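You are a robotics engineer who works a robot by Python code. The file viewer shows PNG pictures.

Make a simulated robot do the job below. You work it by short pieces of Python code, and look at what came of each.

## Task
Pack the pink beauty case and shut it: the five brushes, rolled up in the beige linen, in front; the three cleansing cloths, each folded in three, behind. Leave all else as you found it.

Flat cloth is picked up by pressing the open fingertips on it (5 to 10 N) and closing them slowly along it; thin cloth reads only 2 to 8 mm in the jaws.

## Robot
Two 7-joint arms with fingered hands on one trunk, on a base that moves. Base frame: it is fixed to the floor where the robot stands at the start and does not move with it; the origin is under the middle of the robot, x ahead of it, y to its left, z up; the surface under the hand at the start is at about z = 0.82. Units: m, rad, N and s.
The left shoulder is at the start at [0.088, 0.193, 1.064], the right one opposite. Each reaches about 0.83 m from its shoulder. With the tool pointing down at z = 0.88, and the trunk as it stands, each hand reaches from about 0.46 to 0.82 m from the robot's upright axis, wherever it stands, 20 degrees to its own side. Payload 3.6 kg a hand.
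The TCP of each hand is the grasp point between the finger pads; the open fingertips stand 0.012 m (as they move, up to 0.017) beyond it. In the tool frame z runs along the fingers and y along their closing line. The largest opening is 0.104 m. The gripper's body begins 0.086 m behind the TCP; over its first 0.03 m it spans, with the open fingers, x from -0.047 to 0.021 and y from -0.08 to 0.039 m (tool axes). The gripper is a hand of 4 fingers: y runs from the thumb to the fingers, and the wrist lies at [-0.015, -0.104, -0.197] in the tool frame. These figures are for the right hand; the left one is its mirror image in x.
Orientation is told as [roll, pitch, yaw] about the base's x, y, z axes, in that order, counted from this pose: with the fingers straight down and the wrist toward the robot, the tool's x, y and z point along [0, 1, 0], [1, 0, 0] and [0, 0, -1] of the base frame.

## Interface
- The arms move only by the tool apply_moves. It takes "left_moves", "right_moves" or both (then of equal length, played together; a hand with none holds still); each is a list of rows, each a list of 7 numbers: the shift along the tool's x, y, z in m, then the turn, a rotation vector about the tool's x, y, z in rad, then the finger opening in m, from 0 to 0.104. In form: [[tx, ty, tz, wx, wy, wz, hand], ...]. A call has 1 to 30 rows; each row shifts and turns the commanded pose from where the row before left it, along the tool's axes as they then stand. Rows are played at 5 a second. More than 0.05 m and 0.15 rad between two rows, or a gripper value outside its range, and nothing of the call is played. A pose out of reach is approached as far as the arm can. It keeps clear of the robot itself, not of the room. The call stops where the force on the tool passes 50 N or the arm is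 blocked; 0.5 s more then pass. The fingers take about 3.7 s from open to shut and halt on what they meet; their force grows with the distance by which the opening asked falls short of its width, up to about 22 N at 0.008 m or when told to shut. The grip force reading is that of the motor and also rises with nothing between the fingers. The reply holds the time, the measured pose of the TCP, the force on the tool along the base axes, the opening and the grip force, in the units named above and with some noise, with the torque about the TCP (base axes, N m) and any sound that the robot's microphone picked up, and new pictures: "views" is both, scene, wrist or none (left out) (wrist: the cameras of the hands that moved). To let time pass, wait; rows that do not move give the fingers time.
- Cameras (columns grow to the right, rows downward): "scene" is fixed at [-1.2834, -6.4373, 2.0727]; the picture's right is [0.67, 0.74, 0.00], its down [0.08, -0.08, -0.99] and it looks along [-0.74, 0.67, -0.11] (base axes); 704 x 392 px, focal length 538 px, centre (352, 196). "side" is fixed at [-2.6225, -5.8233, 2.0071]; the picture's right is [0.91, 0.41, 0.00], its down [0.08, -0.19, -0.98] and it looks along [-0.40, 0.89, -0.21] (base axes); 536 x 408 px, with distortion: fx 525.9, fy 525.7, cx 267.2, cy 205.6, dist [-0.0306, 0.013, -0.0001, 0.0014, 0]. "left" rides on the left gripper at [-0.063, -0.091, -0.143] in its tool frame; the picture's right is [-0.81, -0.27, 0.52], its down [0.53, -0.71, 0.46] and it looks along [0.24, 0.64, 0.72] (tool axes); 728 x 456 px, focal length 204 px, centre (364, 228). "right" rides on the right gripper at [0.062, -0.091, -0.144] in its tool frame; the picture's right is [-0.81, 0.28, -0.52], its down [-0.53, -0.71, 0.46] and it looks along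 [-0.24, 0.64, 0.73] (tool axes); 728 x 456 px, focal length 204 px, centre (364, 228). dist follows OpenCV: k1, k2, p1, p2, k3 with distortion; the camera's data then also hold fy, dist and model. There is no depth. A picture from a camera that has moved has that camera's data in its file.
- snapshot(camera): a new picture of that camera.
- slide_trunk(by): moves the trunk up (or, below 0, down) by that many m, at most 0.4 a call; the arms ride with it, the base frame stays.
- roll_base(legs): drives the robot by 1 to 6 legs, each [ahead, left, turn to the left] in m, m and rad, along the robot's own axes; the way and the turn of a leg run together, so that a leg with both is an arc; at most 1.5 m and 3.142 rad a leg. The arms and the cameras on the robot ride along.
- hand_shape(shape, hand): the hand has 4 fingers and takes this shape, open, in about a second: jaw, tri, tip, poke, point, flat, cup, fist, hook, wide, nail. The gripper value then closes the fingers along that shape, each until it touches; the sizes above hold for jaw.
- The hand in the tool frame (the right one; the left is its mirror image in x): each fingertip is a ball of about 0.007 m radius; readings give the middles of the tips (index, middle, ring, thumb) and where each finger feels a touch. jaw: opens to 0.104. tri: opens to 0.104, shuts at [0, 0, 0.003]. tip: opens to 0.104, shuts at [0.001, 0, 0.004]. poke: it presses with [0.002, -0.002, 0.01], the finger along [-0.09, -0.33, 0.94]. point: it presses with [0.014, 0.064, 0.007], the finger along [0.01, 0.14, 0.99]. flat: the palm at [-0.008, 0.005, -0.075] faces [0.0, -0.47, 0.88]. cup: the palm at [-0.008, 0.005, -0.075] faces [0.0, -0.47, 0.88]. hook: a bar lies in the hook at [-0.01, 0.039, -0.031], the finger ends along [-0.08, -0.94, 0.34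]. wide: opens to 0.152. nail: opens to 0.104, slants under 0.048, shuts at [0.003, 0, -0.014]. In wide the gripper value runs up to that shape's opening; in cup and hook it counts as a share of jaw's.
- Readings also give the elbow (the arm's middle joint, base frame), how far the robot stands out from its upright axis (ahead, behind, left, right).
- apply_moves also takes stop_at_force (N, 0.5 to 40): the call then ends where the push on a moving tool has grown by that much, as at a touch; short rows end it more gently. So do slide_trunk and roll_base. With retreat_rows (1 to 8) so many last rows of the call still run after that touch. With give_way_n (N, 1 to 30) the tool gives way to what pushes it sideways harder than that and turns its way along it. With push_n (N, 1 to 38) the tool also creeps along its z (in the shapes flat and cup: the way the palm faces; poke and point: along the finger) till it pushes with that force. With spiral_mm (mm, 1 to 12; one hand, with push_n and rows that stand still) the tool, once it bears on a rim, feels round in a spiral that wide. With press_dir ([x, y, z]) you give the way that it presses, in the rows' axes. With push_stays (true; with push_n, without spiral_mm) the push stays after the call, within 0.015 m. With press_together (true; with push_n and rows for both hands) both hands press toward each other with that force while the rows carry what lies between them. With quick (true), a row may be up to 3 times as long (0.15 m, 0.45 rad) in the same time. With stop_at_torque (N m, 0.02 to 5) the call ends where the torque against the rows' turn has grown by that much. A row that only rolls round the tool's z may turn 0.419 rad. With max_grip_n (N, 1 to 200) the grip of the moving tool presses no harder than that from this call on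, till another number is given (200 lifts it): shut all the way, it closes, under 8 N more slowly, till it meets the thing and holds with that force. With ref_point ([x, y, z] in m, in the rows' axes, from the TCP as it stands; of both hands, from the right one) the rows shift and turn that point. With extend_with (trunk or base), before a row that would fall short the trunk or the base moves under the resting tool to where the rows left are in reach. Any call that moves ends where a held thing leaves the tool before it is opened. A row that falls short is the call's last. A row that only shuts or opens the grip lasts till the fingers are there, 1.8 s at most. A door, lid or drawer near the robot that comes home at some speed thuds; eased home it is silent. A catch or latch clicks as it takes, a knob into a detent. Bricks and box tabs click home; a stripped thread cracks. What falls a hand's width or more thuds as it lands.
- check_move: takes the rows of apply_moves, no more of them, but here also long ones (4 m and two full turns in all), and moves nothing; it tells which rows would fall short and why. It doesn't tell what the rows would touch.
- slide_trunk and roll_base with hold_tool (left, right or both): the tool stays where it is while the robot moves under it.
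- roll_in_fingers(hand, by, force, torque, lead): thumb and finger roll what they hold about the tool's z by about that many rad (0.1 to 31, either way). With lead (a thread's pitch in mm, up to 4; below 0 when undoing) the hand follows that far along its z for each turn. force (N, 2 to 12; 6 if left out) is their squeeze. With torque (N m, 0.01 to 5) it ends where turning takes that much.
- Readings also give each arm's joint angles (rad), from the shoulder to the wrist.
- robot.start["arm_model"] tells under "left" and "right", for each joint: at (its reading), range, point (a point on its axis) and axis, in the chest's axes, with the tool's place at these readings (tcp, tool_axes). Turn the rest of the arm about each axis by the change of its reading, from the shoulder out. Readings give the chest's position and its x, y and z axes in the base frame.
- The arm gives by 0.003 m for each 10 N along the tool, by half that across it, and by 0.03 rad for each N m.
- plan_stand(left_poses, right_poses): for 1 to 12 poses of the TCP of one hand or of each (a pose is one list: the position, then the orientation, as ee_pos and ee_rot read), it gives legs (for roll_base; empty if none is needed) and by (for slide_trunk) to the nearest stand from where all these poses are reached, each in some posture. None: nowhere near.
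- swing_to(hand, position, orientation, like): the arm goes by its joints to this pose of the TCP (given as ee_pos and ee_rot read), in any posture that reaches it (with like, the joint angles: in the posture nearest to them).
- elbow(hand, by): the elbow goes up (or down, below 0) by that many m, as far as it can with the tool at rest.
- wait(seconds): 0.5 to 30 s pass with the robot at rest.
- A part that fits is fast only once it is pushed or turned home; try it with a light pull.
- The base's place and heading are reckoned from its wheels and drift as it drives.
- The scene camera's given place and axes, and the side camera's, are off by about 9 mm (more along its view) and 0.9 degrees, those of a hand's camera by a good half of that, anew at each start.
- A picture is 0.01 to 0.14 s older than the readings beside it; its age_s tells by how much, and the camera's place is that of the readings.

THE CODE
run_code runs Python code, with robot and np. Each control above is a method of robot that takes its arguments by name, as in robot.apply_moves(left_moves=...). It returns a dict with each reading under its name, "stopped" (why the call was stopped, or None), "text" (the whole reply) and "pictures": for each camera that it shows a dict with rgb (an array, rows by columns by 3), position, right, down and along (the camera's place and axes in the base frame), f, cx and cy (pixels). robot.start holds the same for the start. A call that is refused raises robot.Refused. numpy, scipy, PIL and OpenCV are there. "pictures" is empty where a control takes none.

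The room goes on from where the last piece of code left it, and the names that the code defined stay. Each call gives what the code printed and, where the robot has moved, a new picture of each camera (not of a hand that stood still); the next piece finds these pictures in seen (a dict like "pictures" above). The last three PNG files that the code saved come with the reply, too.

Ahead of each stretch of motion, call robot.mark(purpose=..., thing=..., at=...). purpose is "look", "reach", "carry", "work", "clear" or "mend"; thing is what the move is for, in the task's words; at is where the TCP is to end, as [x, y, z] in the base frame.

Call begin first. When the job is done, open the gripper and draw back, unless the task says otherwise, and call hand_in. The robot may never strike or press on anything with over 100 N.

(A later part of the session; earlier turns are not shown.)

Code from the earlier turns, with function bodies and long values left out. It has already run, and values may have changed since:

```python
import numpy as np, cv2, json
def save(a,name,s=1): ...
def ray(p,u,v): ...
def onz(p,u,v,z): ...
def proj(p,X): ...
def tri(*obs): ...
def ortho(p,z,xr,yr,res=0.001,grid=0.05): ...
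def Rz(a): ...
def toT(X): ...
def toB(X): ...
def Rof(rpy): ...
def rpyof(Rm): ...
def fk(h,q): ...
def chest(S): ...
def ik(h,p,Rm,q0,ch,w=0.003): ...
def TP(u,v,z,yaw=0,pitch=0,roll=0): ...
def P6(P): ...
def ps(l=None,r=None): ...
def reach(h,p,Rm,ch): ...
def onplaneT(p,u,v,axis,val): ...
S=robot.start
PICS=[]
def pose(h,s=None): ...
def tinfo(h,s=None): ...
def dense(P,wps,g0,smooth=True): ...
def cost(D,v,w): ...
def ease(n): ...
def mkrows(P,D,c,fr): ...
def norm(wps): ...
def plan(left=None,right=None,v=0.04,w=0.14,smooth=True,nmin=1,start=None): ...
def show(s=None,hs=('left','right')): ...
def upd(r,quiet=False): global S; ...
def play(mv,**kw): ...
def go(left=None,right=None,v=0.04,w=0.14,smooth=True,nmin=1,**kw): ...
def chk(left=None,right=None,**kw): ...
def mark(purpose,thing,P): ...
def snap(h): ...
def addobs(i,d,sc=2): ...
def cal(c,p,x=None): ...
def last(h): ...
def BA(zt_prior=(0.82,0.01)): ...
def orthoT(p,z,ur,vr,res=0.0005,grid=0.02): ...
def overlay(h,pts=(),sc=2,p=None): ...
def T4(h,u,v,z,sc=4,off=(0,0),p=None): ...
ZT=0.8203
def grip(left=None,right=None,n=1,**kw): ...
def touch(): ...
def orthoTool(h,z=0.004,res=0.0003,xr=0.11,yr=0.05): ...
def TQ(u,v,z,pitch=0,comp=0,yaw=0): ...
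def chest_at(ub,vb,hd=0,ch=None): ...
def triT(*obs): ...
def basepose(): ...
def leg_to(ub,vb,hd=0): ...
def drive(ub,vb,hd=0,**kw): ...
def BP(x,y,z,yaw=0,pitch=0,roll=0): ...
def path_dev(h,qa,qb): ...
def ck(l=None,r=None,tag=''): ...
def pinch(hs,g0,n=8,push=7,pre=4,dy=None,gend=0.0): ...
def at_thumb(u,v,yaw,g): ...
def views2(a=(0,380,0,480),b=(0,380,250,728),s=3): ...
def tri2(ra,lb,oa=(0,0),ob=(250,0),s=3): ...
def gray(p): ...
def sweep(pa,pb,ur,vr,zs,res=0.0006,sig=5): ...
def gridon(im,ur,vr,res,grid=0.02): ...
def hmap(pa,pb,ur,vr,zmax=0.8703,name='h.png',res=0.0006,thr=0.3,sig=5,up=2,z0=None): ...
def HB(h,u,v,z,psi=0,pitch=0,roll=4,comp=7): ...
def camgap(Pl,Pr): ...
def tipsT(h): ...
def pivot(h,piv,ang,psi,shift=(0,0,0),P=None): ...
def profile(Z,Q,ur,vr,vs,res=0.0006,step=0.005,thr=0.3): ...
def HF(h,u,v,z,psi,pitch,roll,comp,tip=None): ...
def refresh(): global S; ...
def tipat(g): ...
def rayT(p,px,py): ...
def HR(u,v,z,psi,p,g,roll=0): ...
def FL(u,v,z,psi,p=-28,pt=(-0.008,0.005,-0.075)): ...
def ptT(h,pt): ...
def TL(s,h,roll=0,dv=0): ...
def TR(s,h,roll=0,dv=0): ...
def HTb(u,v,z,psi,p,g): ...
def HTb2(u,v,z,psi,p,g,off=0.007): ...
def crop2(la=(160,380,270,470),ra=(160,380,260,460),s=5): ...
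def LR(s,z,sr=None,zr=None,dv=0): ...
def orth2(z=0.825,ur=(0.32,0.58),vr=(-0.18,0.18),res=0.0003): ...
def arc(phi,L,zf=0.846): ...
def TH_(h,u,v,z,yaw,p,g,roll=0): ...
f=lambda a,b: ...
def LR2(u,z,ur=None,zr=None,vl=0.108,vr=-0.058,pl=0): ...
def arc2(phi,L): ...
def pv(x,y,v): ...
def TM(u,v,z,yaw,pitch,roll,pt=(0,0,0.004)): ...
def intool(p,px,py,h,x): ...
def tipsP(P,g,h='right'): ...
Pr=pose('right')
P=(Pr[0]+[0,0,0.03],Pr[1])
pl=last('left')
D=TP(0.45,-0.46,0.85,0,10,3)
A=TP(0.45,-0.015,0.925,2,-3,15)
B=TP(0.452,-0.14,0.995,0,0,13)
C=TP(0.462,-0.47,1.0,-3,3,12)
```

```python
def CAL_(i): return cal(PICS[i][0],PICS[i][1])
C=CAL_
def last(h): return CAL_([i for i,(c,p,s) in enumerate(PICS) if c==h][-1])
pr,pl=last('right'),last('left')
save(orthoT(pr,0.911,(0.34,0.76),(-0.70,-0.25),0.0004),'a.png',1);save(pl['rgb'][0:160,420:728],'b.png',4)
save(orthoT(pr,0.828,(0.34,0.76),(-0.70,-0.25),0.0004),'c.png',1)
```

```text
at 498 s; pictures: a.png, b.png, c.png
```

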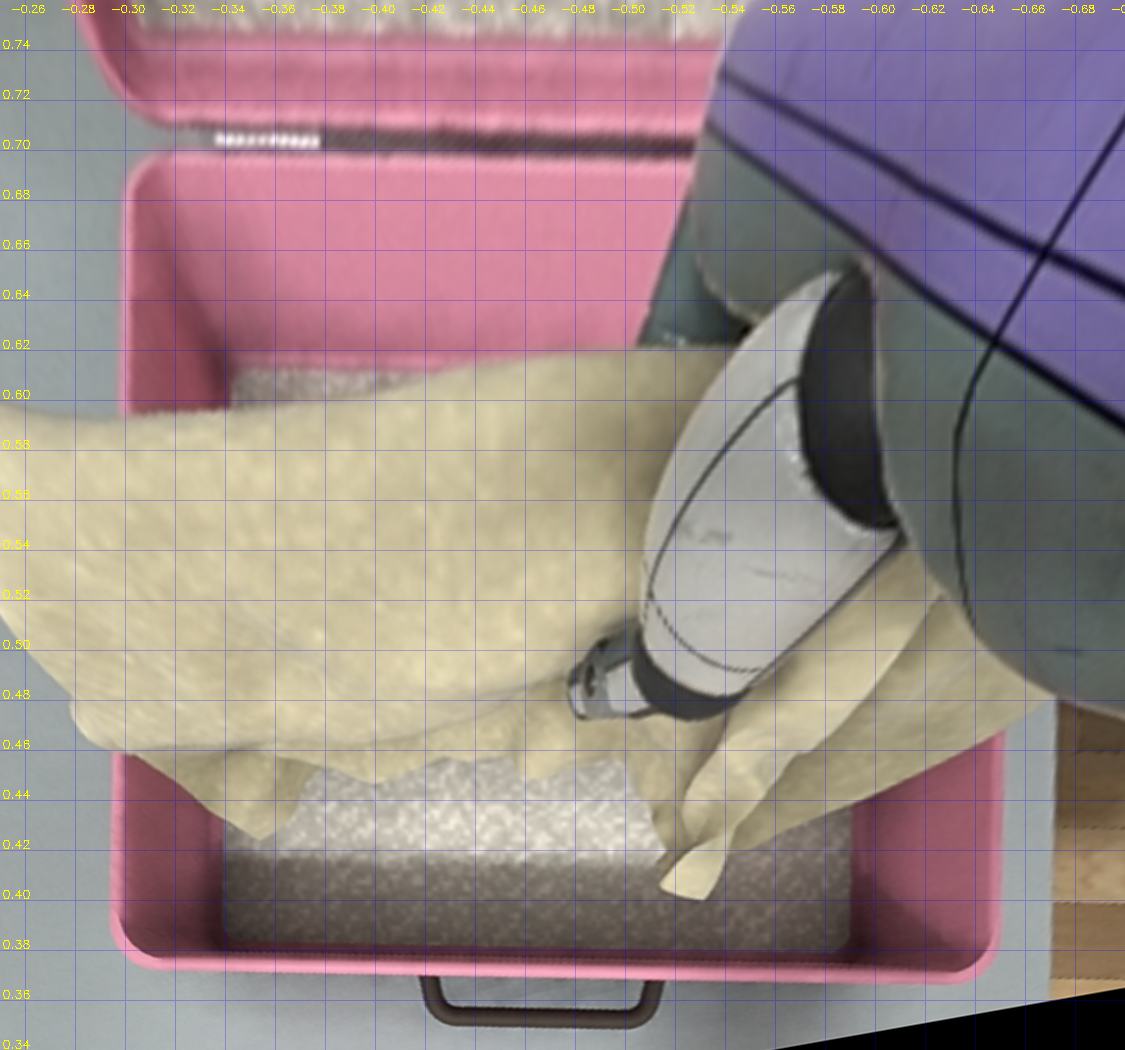

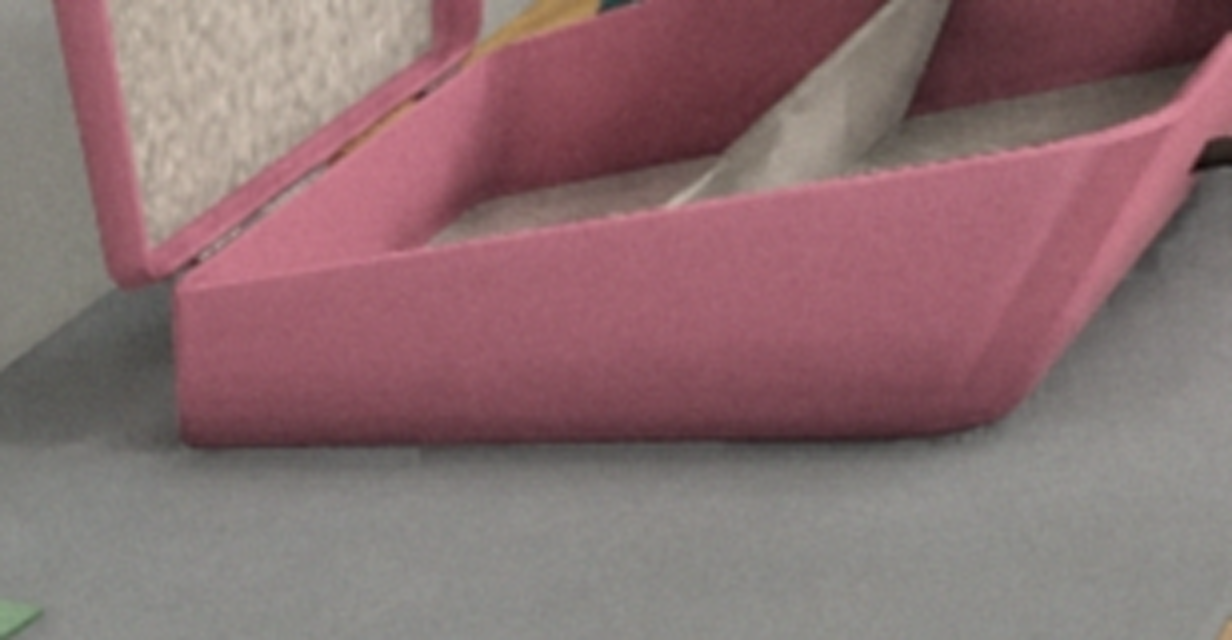

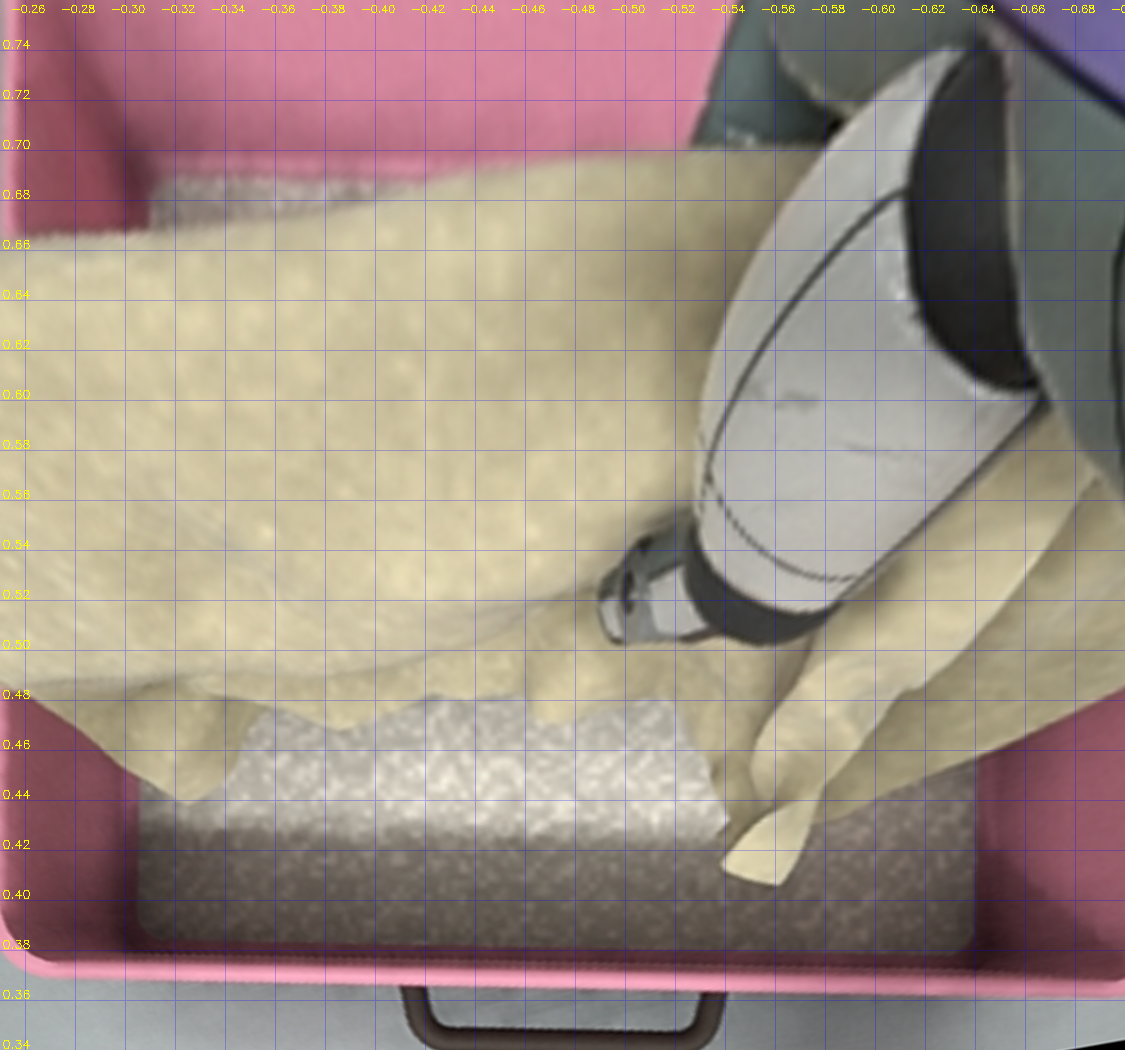

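```python
f=lambda x,y,ax,val:onplaneT(pl,x/4+420,y/4,ax,val).round(4).tolist()
print('div bottom right',f(908,115,2,0.828),f(908,115,1,-0.642))
print('front corner floor right',f(1195,65,2,0.828),'rear',f(490,198,2,0.828))
for uu in (0.49,0.497,0.505):print(uu,f(670,205,0,uu),f(780,100,0,uu),f(885,3,0,uu))
print('rim',f(185,290,1,-0.299),f(680,207,1,-0.297),f(1160,115,1,-0.296))
Q1=TP(0.56,-0.47,0.945,-3,6,12);Q2=TP(0.55,-0.47,0.925,-3,8,12);Q3=TP(0.455,-0.47,0.915,-3,10,12);Q4=TP(0.43,-0.47,0.845,-3,10,10)
ck(r=[Q1,Q2,Q3,Q4])
print(S['stands out'])
```

```text
div bottom right [0.4872, -0.6384, 0.828] [0.4877, -0.642, 0.827]
front corner floor right [0.3982, -0.6287, 0.828] rear [0.6796, -0.6381, 0.828]
0.49 [0.49, -0.3133, 0.9055] [0.49, -0.4118, 0.9067] [0.49, -0.5211, 0.9063]
0.497 [0.497, -0.3391, 0.8975] [0.497, -0.4425, 0.8987] [0.497, -0.5572, 0.8983]
0.505 [0.505, -0.3686, 0.8883] [0.505, -0.4776, 0.8896] [0.505, -0.5985, 0.8892]
rim [0.6893, -0.299, 0.9088] [0.4824, -0.297, 0.9093] [0.3797, -0.296, 0.9125]
 | every row is in reach
[0.64, 0.28, 0.52, 0.59]
at 501 s; pictures: scene, side
```

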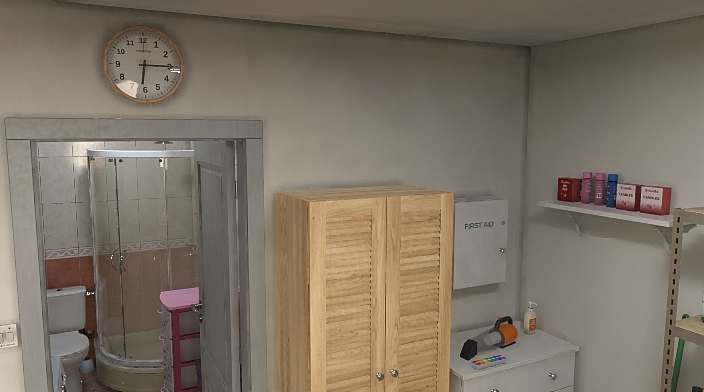

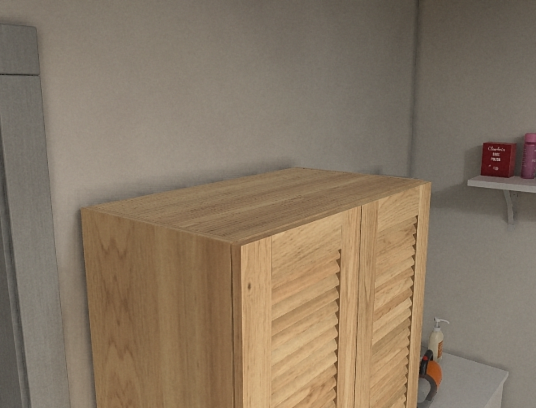

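```python
idx=[i for i,(c,p,s) in enumerate(PICS) if c=='left' and 491<s['time_s']<493.5]
i=idx[-1];p=CAL_(i);s=PICS[i][2];Pp,Rm=pose('right',s)
def prof(p,Pp,Rm,x=0.0,yr=(-0.12,0.1),zr=(-0.16,0.03),res=0.00025):
    import cv2
    ys=np.arange(yr[1],yr[0],-res);zs=np.arange(zr[0],zr[1],res);Y,Z=np.meshgrid(ys,zs)
    X=Pp+np.stack([np.full_like(Y,x),Y,Z],-1)@Rm.T-np.array(p['position'])
    a=X@np.array(p['along']);mu=(p['cx']+p['f']*(X@np.array(p['right']))/a).astype('f4');mv=(p['cy']+p['f']*(X@np.array(p['down']))/a).astype('f4')
    im=cv2.remap(np.ascontiguousarray(p['rgb']),mu,mv,cv2.INTER_CUBIC)
    for y in np.arange(-0.2,0.2,0.02):
        c=int((yr[1]-y)/res)
        if 0<=c<im.shape[1]: im[:,c]=(255,255,0);cv2.putText(im,f'{y:.2f}',(c+2,12),0,0.4,(0,255,255))
    for z in np.arange(-0.3,0.2,0.02):
        c=int((z-zr[0])/res)
        if 0<=c<im.shape[0]: im[c,:]=(255,255,0);cv2.putText(im,f'{z:.2f}',(2,c-2),0,0.4,(0,255,255))
    return im
save(prof(p,Pp,Rm,0.005),'a.png',1);print(Rm.T@(np.array(p['position'])-Pp))
```

```text
[ 0.26104479 -0.06933452 -0.12991671]
at 501 s; pictures: a.png
```

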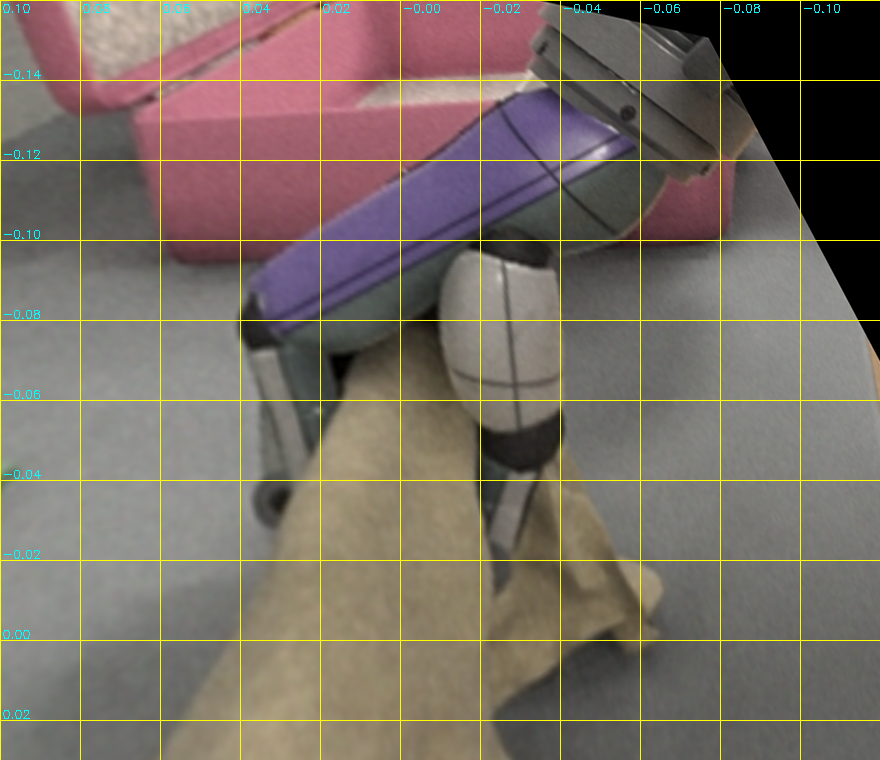

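```python
Q1=TP(0.545,-0.472,0.985,-3,3,12);Q2=TP(0.565,-0.472,0.94,-3,3,12)
ck(r=[Q1,Q2])
mark('carry','linen roll with the five brushes',TP(0.433,-0.472,0.845))
r=go(right=[(Q1,0),(Q2,0)],v=0.018,w=0.05,views='wrist')
show();touch()
snap('left')
save(last('right')['rgb'][100:456,100:560],'a.png',3);save(last('left')['rgb'][0:160,420:728],'b.png',4)
```

```text
| every row is in reach
   right_touch: [[0.0062, 0.0014, -0.0111], -, -, [0.0015, -0.0089, -0.0093]] | right joints allow a turn about the tool's z of: [1.047, 0.0] | stops so far: 1
left uvz,yaw,pitch,roll [0.4609, 0.1902, 0.9299, -24.8, -8.4, -12.0] w 0.0628 gf 0.1 F [-0.6, 0.6, 0.0] q [1.431, 0.953, -0.649, 1.874, 1.257, -1.154, 0.307]
right uvz,yaw,pitch,roll [0.5653, -0.4719, 0.9402, -2.9, 2.9, 11.8] w 0.0 gf 12.0 F [0.2, 0.3, -0.6] q [2.143, 0.764, -1.34, 0.37, 1.744, -1.168, -0.349]
left touch None tips [[-0.0058, 0.0387, 0.0038], [0.0111, 0.0392, 0.0039], [0.0283, 0.0397, -0.0001], [0.0004, -0.0398, 0.0022]]
right touch [[0.0062, 0.0014, -0.0111], None, None, [0.0015, -0.0089, -0.0093]] tips [[0.0062, 0.003, 0.0038], [-0.0103, 0.0008, 0.0029], [-0.0272, -0.0001, 0.0015], [-0.0019, -0.0109, 0.0028]]
at 508 s; pictures: scene, right, side, a.png, b.png
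```

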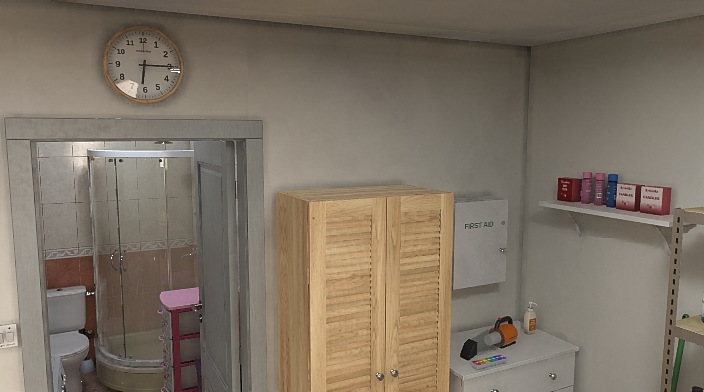

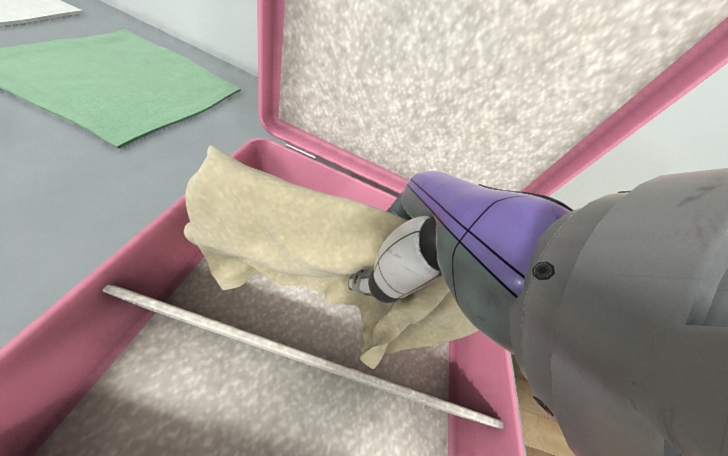

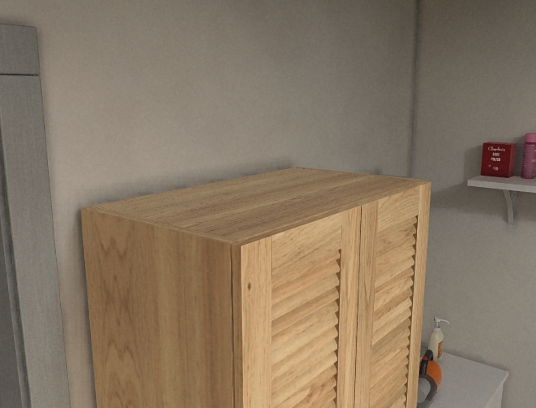

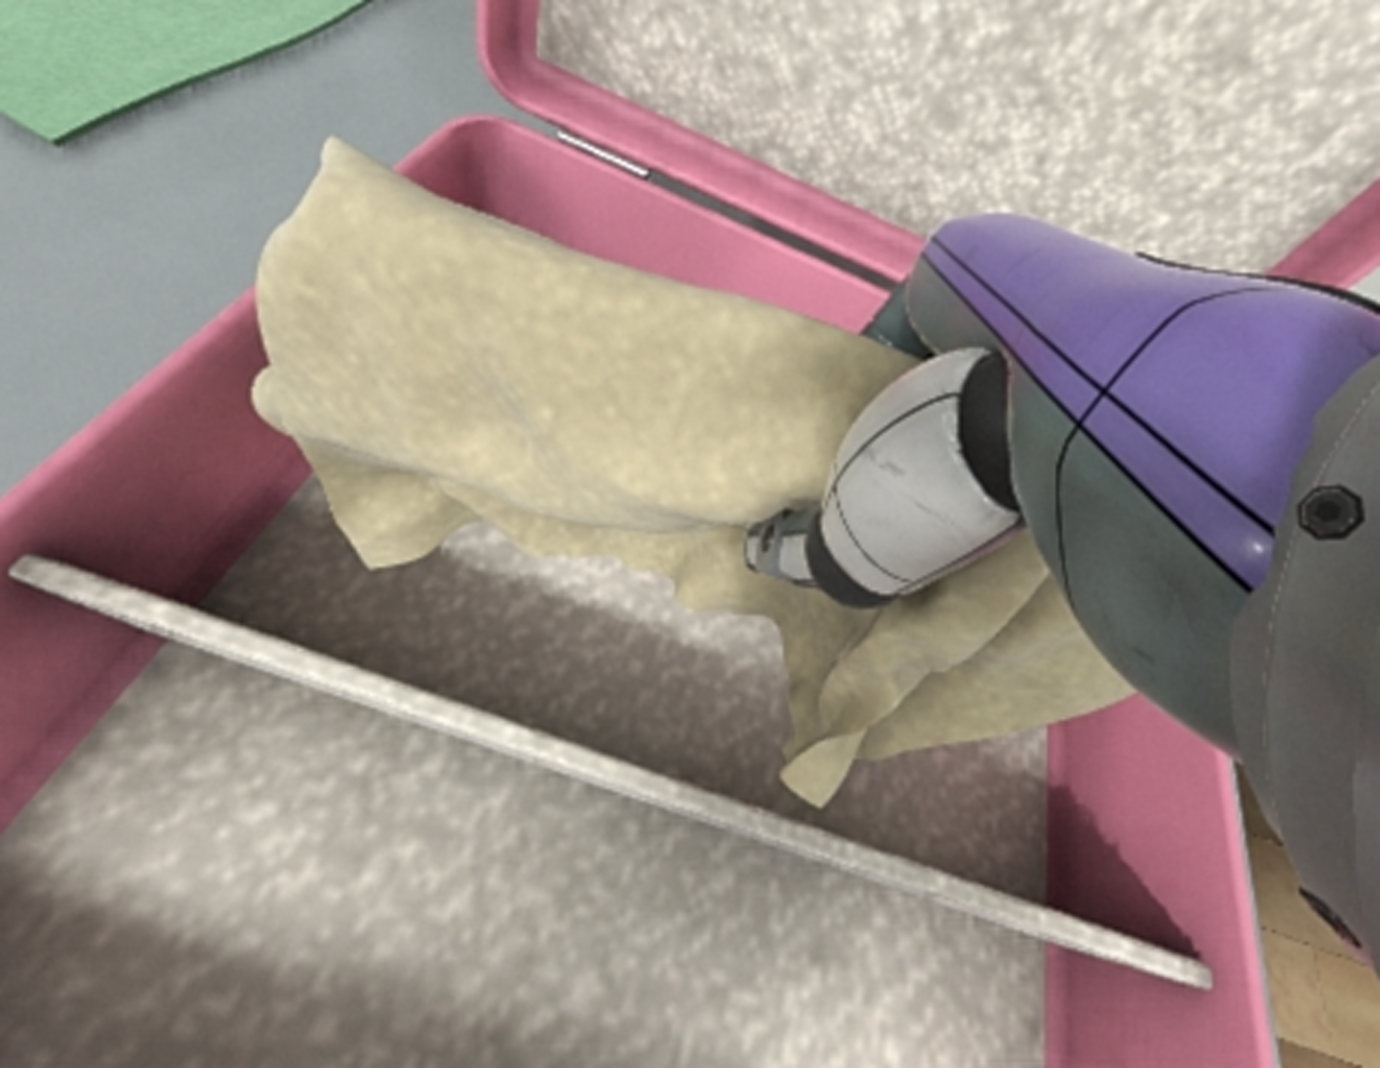

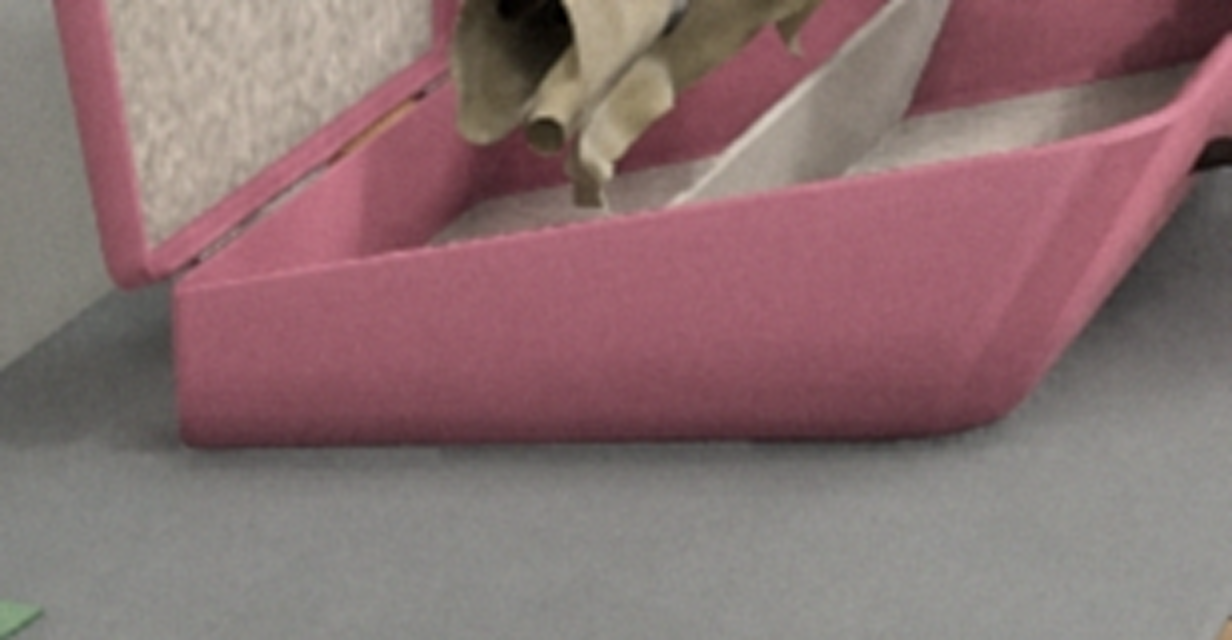

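```python
pr,pl=last('right'),last('left')
g=lambda x,y,ax,val:onplaneT(pr,x/3+100,y/3+100,ax,val).round(4).tolist()
for z in (0.895,0.9,0.906):print(z,g(18,565,2,z),g(600,770,2,z),g(1207,975,2,z))
print('floor',g(165,645,2,0.828),g(1047,945,2,0.828))
def tr(a,b): X,e=tri((pr,a[0]/3+100,a[1]/3+100),(pl,b[0]/4+420,b[1]/4));return toT(X).round(4),round(e[0],4)
print('Ltail',tr((372,568),(603,210)),'Rtail',tr((822,805),(800,53)),'inner',tr((255,400),(540,140)))
print(onplaneT(pl,475/4+420,143/4,1,-0.345))
```

```text
0.895 [0.4944, -0.3004, 0.895] [0.4909, -0.4535, 0.895] [0.4884, -0.6513, 0.895]
0.9 [0.4942, -0.3038, 0.9] [0.4907, -0.4532, 0.9] [0.4883, -0.6462, 0.9]
0.906 [0.4938, -0.308, 0.906] [0.4905, -0.4529, 0.906] [0.4882, -0.6401, 0.906]
floor [0.4896, -0.3078, 0.828] [0.4837, -0.6441, 0.828]
Ltail (array([ 0.5245, -0.3692,  0.8901]), 0.0039) Rtail (array([ 0.5054, -0.516 ,  0.8972]), 0.0065) inner (array([ 0.5436, -0.3351,  0.9307]), 0.0022)
[ 0.57433044 -0.345       0.93364012]
at 508 s; pictures: none, as the robot has not moved
```

```python
Qs=[TP(0.555,-0.472,0.926,-3.5,3,12),TP(0.465,-0.472,0.925,-3.5,3,12),TP(0.442,-0.472,0.915,-3.5,2,12),TP(0.439,-0.472,0.885,-3.5,1,12)]
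ck(r=Qs)
r=go(right=[(q,0) for q in Qs],v=0.01,w=0.05,stop_at_force=5,views='wrist')
show();touch()
snap('left')
save(last('right')['rgb'][100:456,100:560],'a.png',3);save(last('left')['rgb'][0:160,420:728],'b.png',4)
```

```text
| every row is in reach
   right_touch: [[0.0059, 0.002, -0.0116], -, -, [0.0002, -0.0092, -0.0098]] | right joints allow a turn about the tool's z of: [2.443, -1.047] | stops so far: 1
left uvz,yaw,pitch,roll [0.4608, 0.1901, 0.9299, -24.8, -8.4, -12.0] w 0.0628 gf 0.2 F [-0.8, 0.6, -0.1] q [1.431, 0.953, -0.649, 1.874, 1.255, -1.154, 0.307]
right uvz,yaw,pitch,roll [0.4384, -0.4718, 0.8853, -3.6, 1.1, 12.1] w 0.0 gf 12.0 F [0.0, 0.3, -0.9] q [1.948, 1.412, -1.447, 1.408, 1.73, -0.871, 0.054]
left touch None tips [[-0.0058, 0.0387, 0.0038], [0.0111, 0.0392, 0.0039], [0.0283, 0.0397, -0.0001], [0.0004, -0.0398, 0.0022]]
right touch [[0.0059, 0.002, -0.0116], None, None, [0.0002, -0.0092, -0.0098]] tips [[0.0062, 0.003, 0.0038], [-0.0103, 0.0008, 0.0029], [-0.0272, -0.0001, 0.0015], [-0.0019, -0.0109, 0.0028]]
at 519 s; pictures: scene, right, side, a.png, b.png
```

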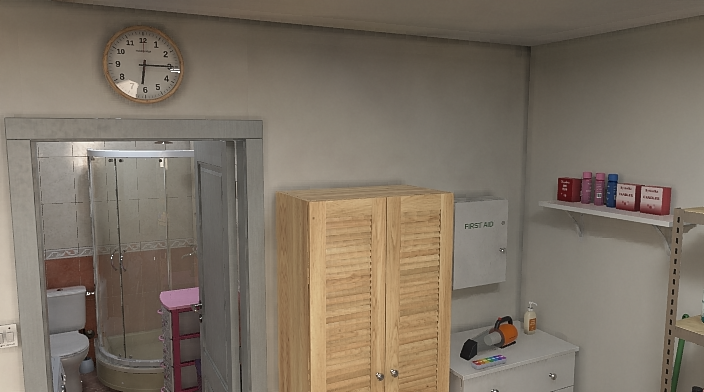

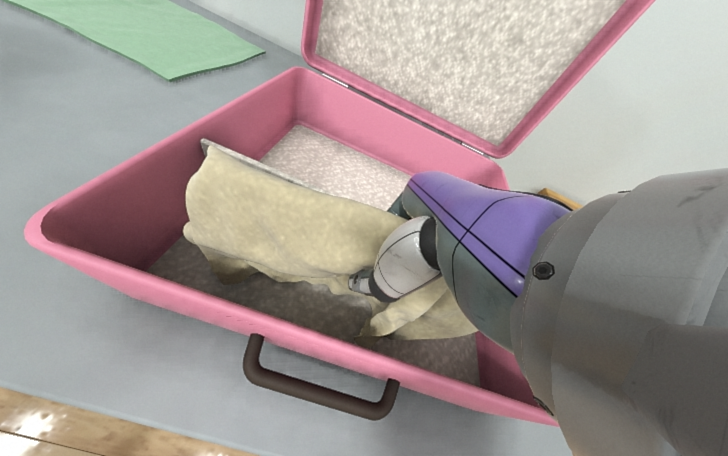

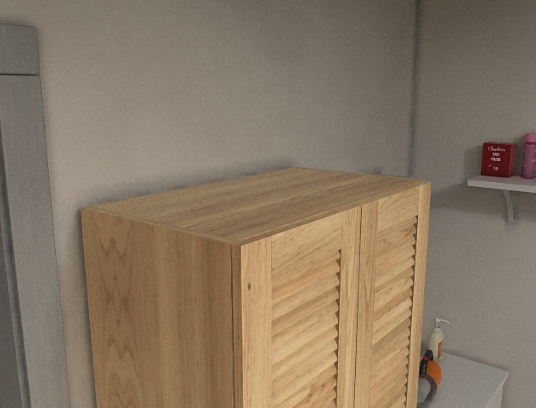

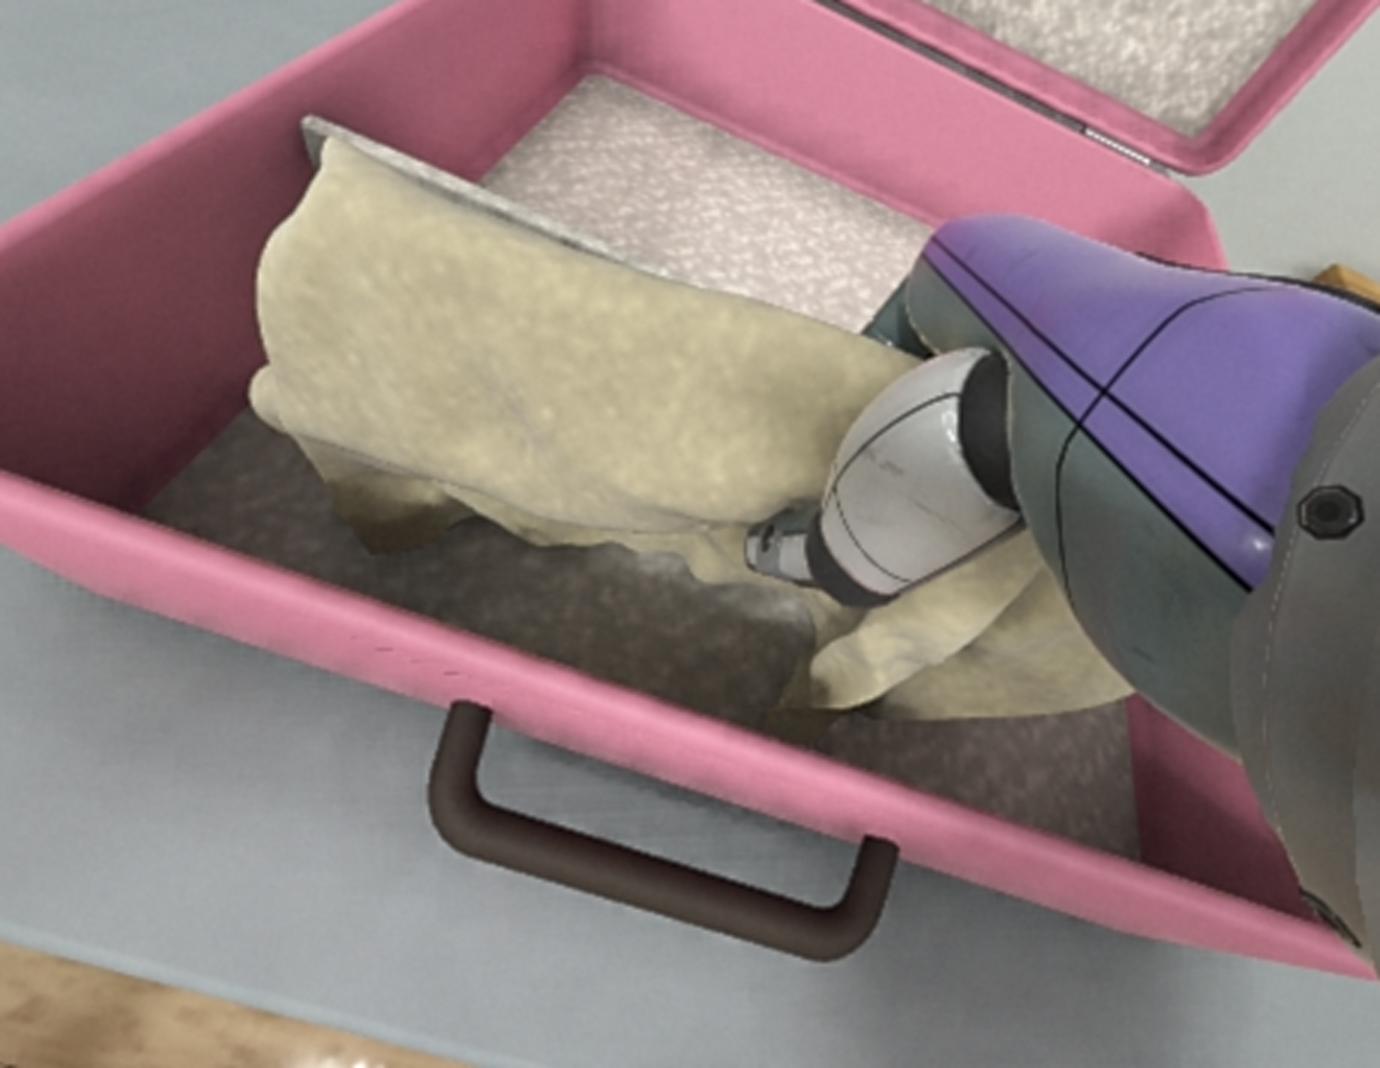

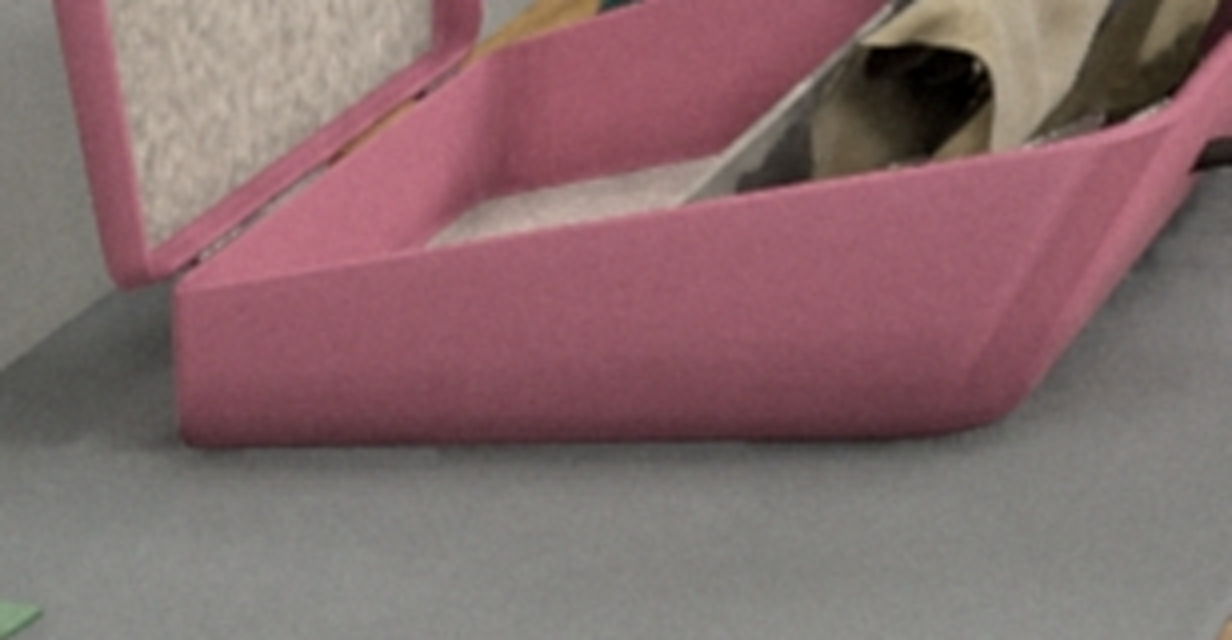

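```python
Qs=[TP(0.450,-0.472,0.876,-3.5,-6,12),TP(0.448,-0.472,0.866,-3.5,-4,12),TP(0.425,-0.472,0.856,-3.5,8,11),TP(0.413,-0.472,0.847,-3.5,14,9)]
ck(r=Qs)
r=go(right=[(q,0) for q in Qs],v=0.008,w=0.06,stop_at_force=4,views='wrist')
show();touch();print(tipsT('right'))
snap('left')
save(last('right')['rgb'][100:456,100:560],'a.png',3);save(last('left')['rgb'][0:160,420:728],'b.png',4)
```

```text
| every row is in reach
   right_touch: [[0.0058, 0.0019, -0.0106], -, -, [0.0011, -0.0094, -0.0098]] | right joints allow a turn about the tool's z of: [2.269, -0.873] | stops so far: 1
left uvz,yaw,pitch,roll [0.4608, 0.1902, 0.9299, -24.8, -8.4, -12.0] w 0.0628 gf 0.1 F [-0.8, 0.4, 0.1] q [1.433, 0.955, -0.649, 1.876, 1.257, -1.155, 0.309]
right uvz,yaw,pitch,roll [0.4131, -0.4724, 0.8465, -3.7, 14.2, 9.1] w 0.0 gf 11.9 F [0.5, 0.0, -1.0] q [2.033, 1.335, -1.597, 1.328, 1.702, -1.037, 0.082]
left touch None tips [[-0.0058, 0.0387, 0.0038], [0.0111, 0.0392, 0.0039], [0.0283, 0.0397, -0.0001], [0.0004, -0.0398, 0.0022]]
right touch [[0.0058, 0.0019, -0.0106], None, None, [0.0011, -0.0094, -0.0098]] tips [[0.0062, 0.003, 0.0038], [-0.0103, 0.0008, 0.0029], [-0.0272, -0.0001, 0.0015], [-0.0017, -0.0103, 0.0028]]
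[[ 0.4158 -0.4658  0.8431]
 [ 0.4122 -0.4821  0.8419]
 [ 0.4099 -0.4989  0.8409]
 [ 0.4023 -0.4729  0.8461]]
at 526 s; pictures: scene, right, side, a.png, b.png
```

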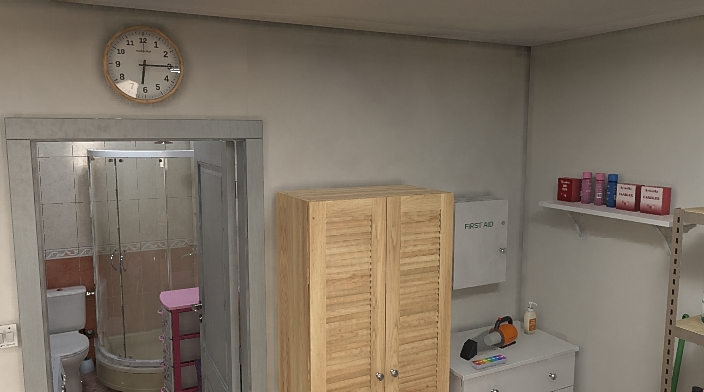

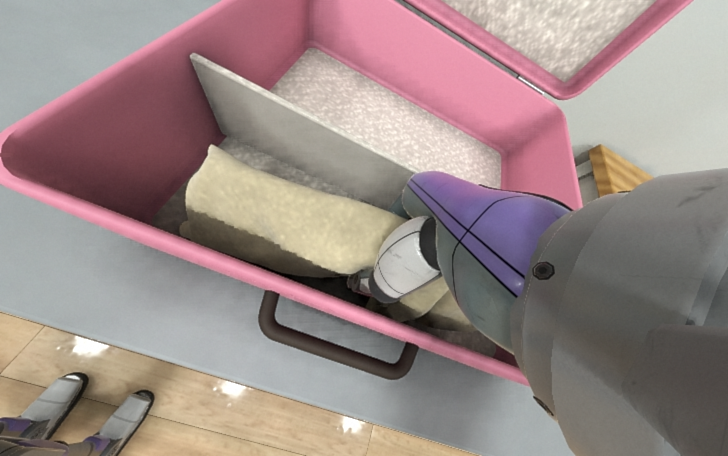

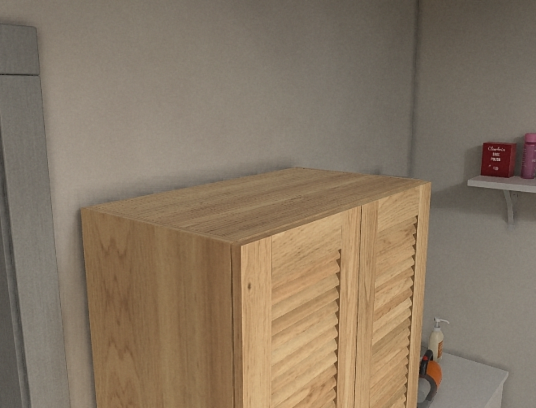

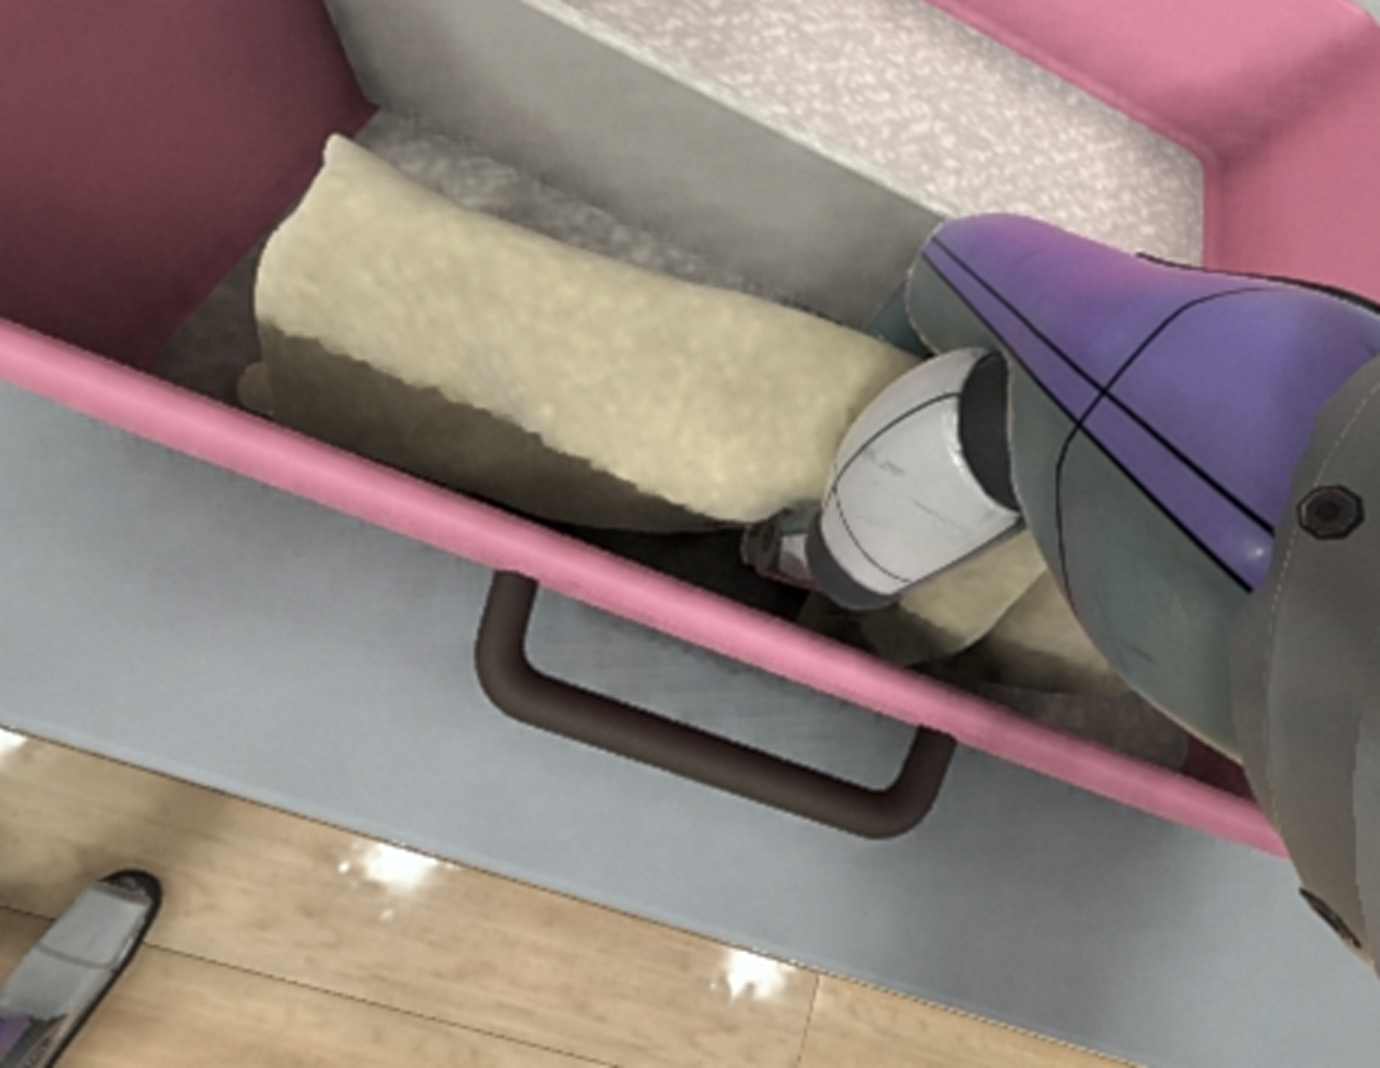

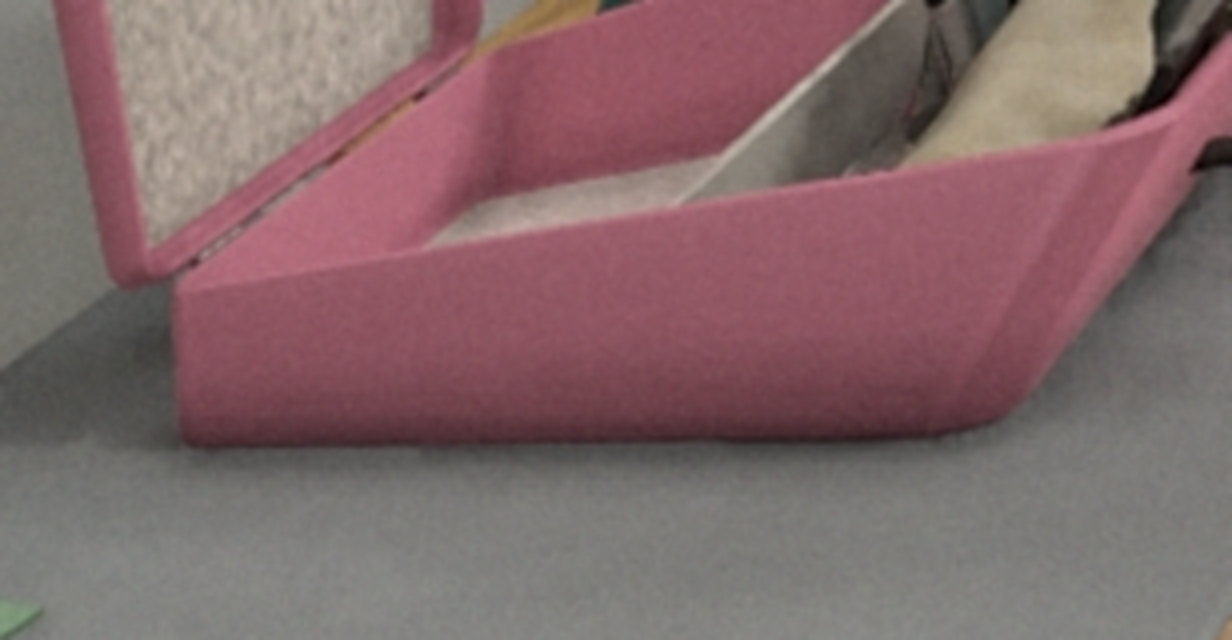

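```python
Qs=[(TP(0.414,-0.472,0.8425,-3.5,13,7),0.0),(TP(0.420,-0.472,0.8415,-3,9,6),0.025),(TP(0.428,-0.472,0.8415,-2.5,3,5),0.048)]
mark('clear','linen roll with the five brushes',TP(0.43,-0.472,0.96))
r=go(right=Qs[:1],v=0.004,w=0.04,stop_at_force=4)
r=go(right=Qs[1:],nmin=8,v=0.004,w=0.04,max_grip_n=200,views='wrist')
show(hs=('right',));touch();print(tipsT('right'))
save(last('right')['rgb'][100:456,100:560],'a.png',3)
```

```text
right_touch: [[0.006, 0.0027, -0.0112], -, -, [0.0011, -0.0091, -0.0096]] | right joints allow a turn about the tool's z of: [2.269, -0.873] | stops so far: 1
   right_touch: [-, [-0.0115, 0.0617, -0.0348], -, [0.0012, -0.053, -0.0514]] | right joints allow a turn about the tool's z of: [2.443, -1.047] | stops so far: 1
right uvz,yaw,pitch,roll [0.4272, -0.4719, 0.8416, -2.4, 3.1, 4.7] w 0.0452 gf 0.1 F [-1.0, 0.7, 0.7] q [1.983, 1.41, -1.597, 1.48, 1.569, -0.798, 0.134]
left touch None tips [[-0.0058, 0.0387, 0.0038], [0.0111, 0.0392, 0.0039], [0.0283, 0.0397, -0.0001], [0.0004, -0.0398, 0.0022]]
right touch [None, [-0.0115, 0.0617, -0.0348], None, [0.0012, -0.053, -0.0514]] tips [[0.0058, 0.0308, 0.0034], [-0.0109, 0.0299, 0.004], [-0.0278, 0.0309, 0.0005], [0.0, -0.0304, 0.0032]]
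[[ 0.458  -0.4671  0.837 ]
 [ 0.4563 -0.4837  0.8351]
 [ 0.4567 -0.5008  0.8372]
 [ 0.3967 -0.4704  0.8401]]
at 530 s; pictures: scene, right, side, a.png
```

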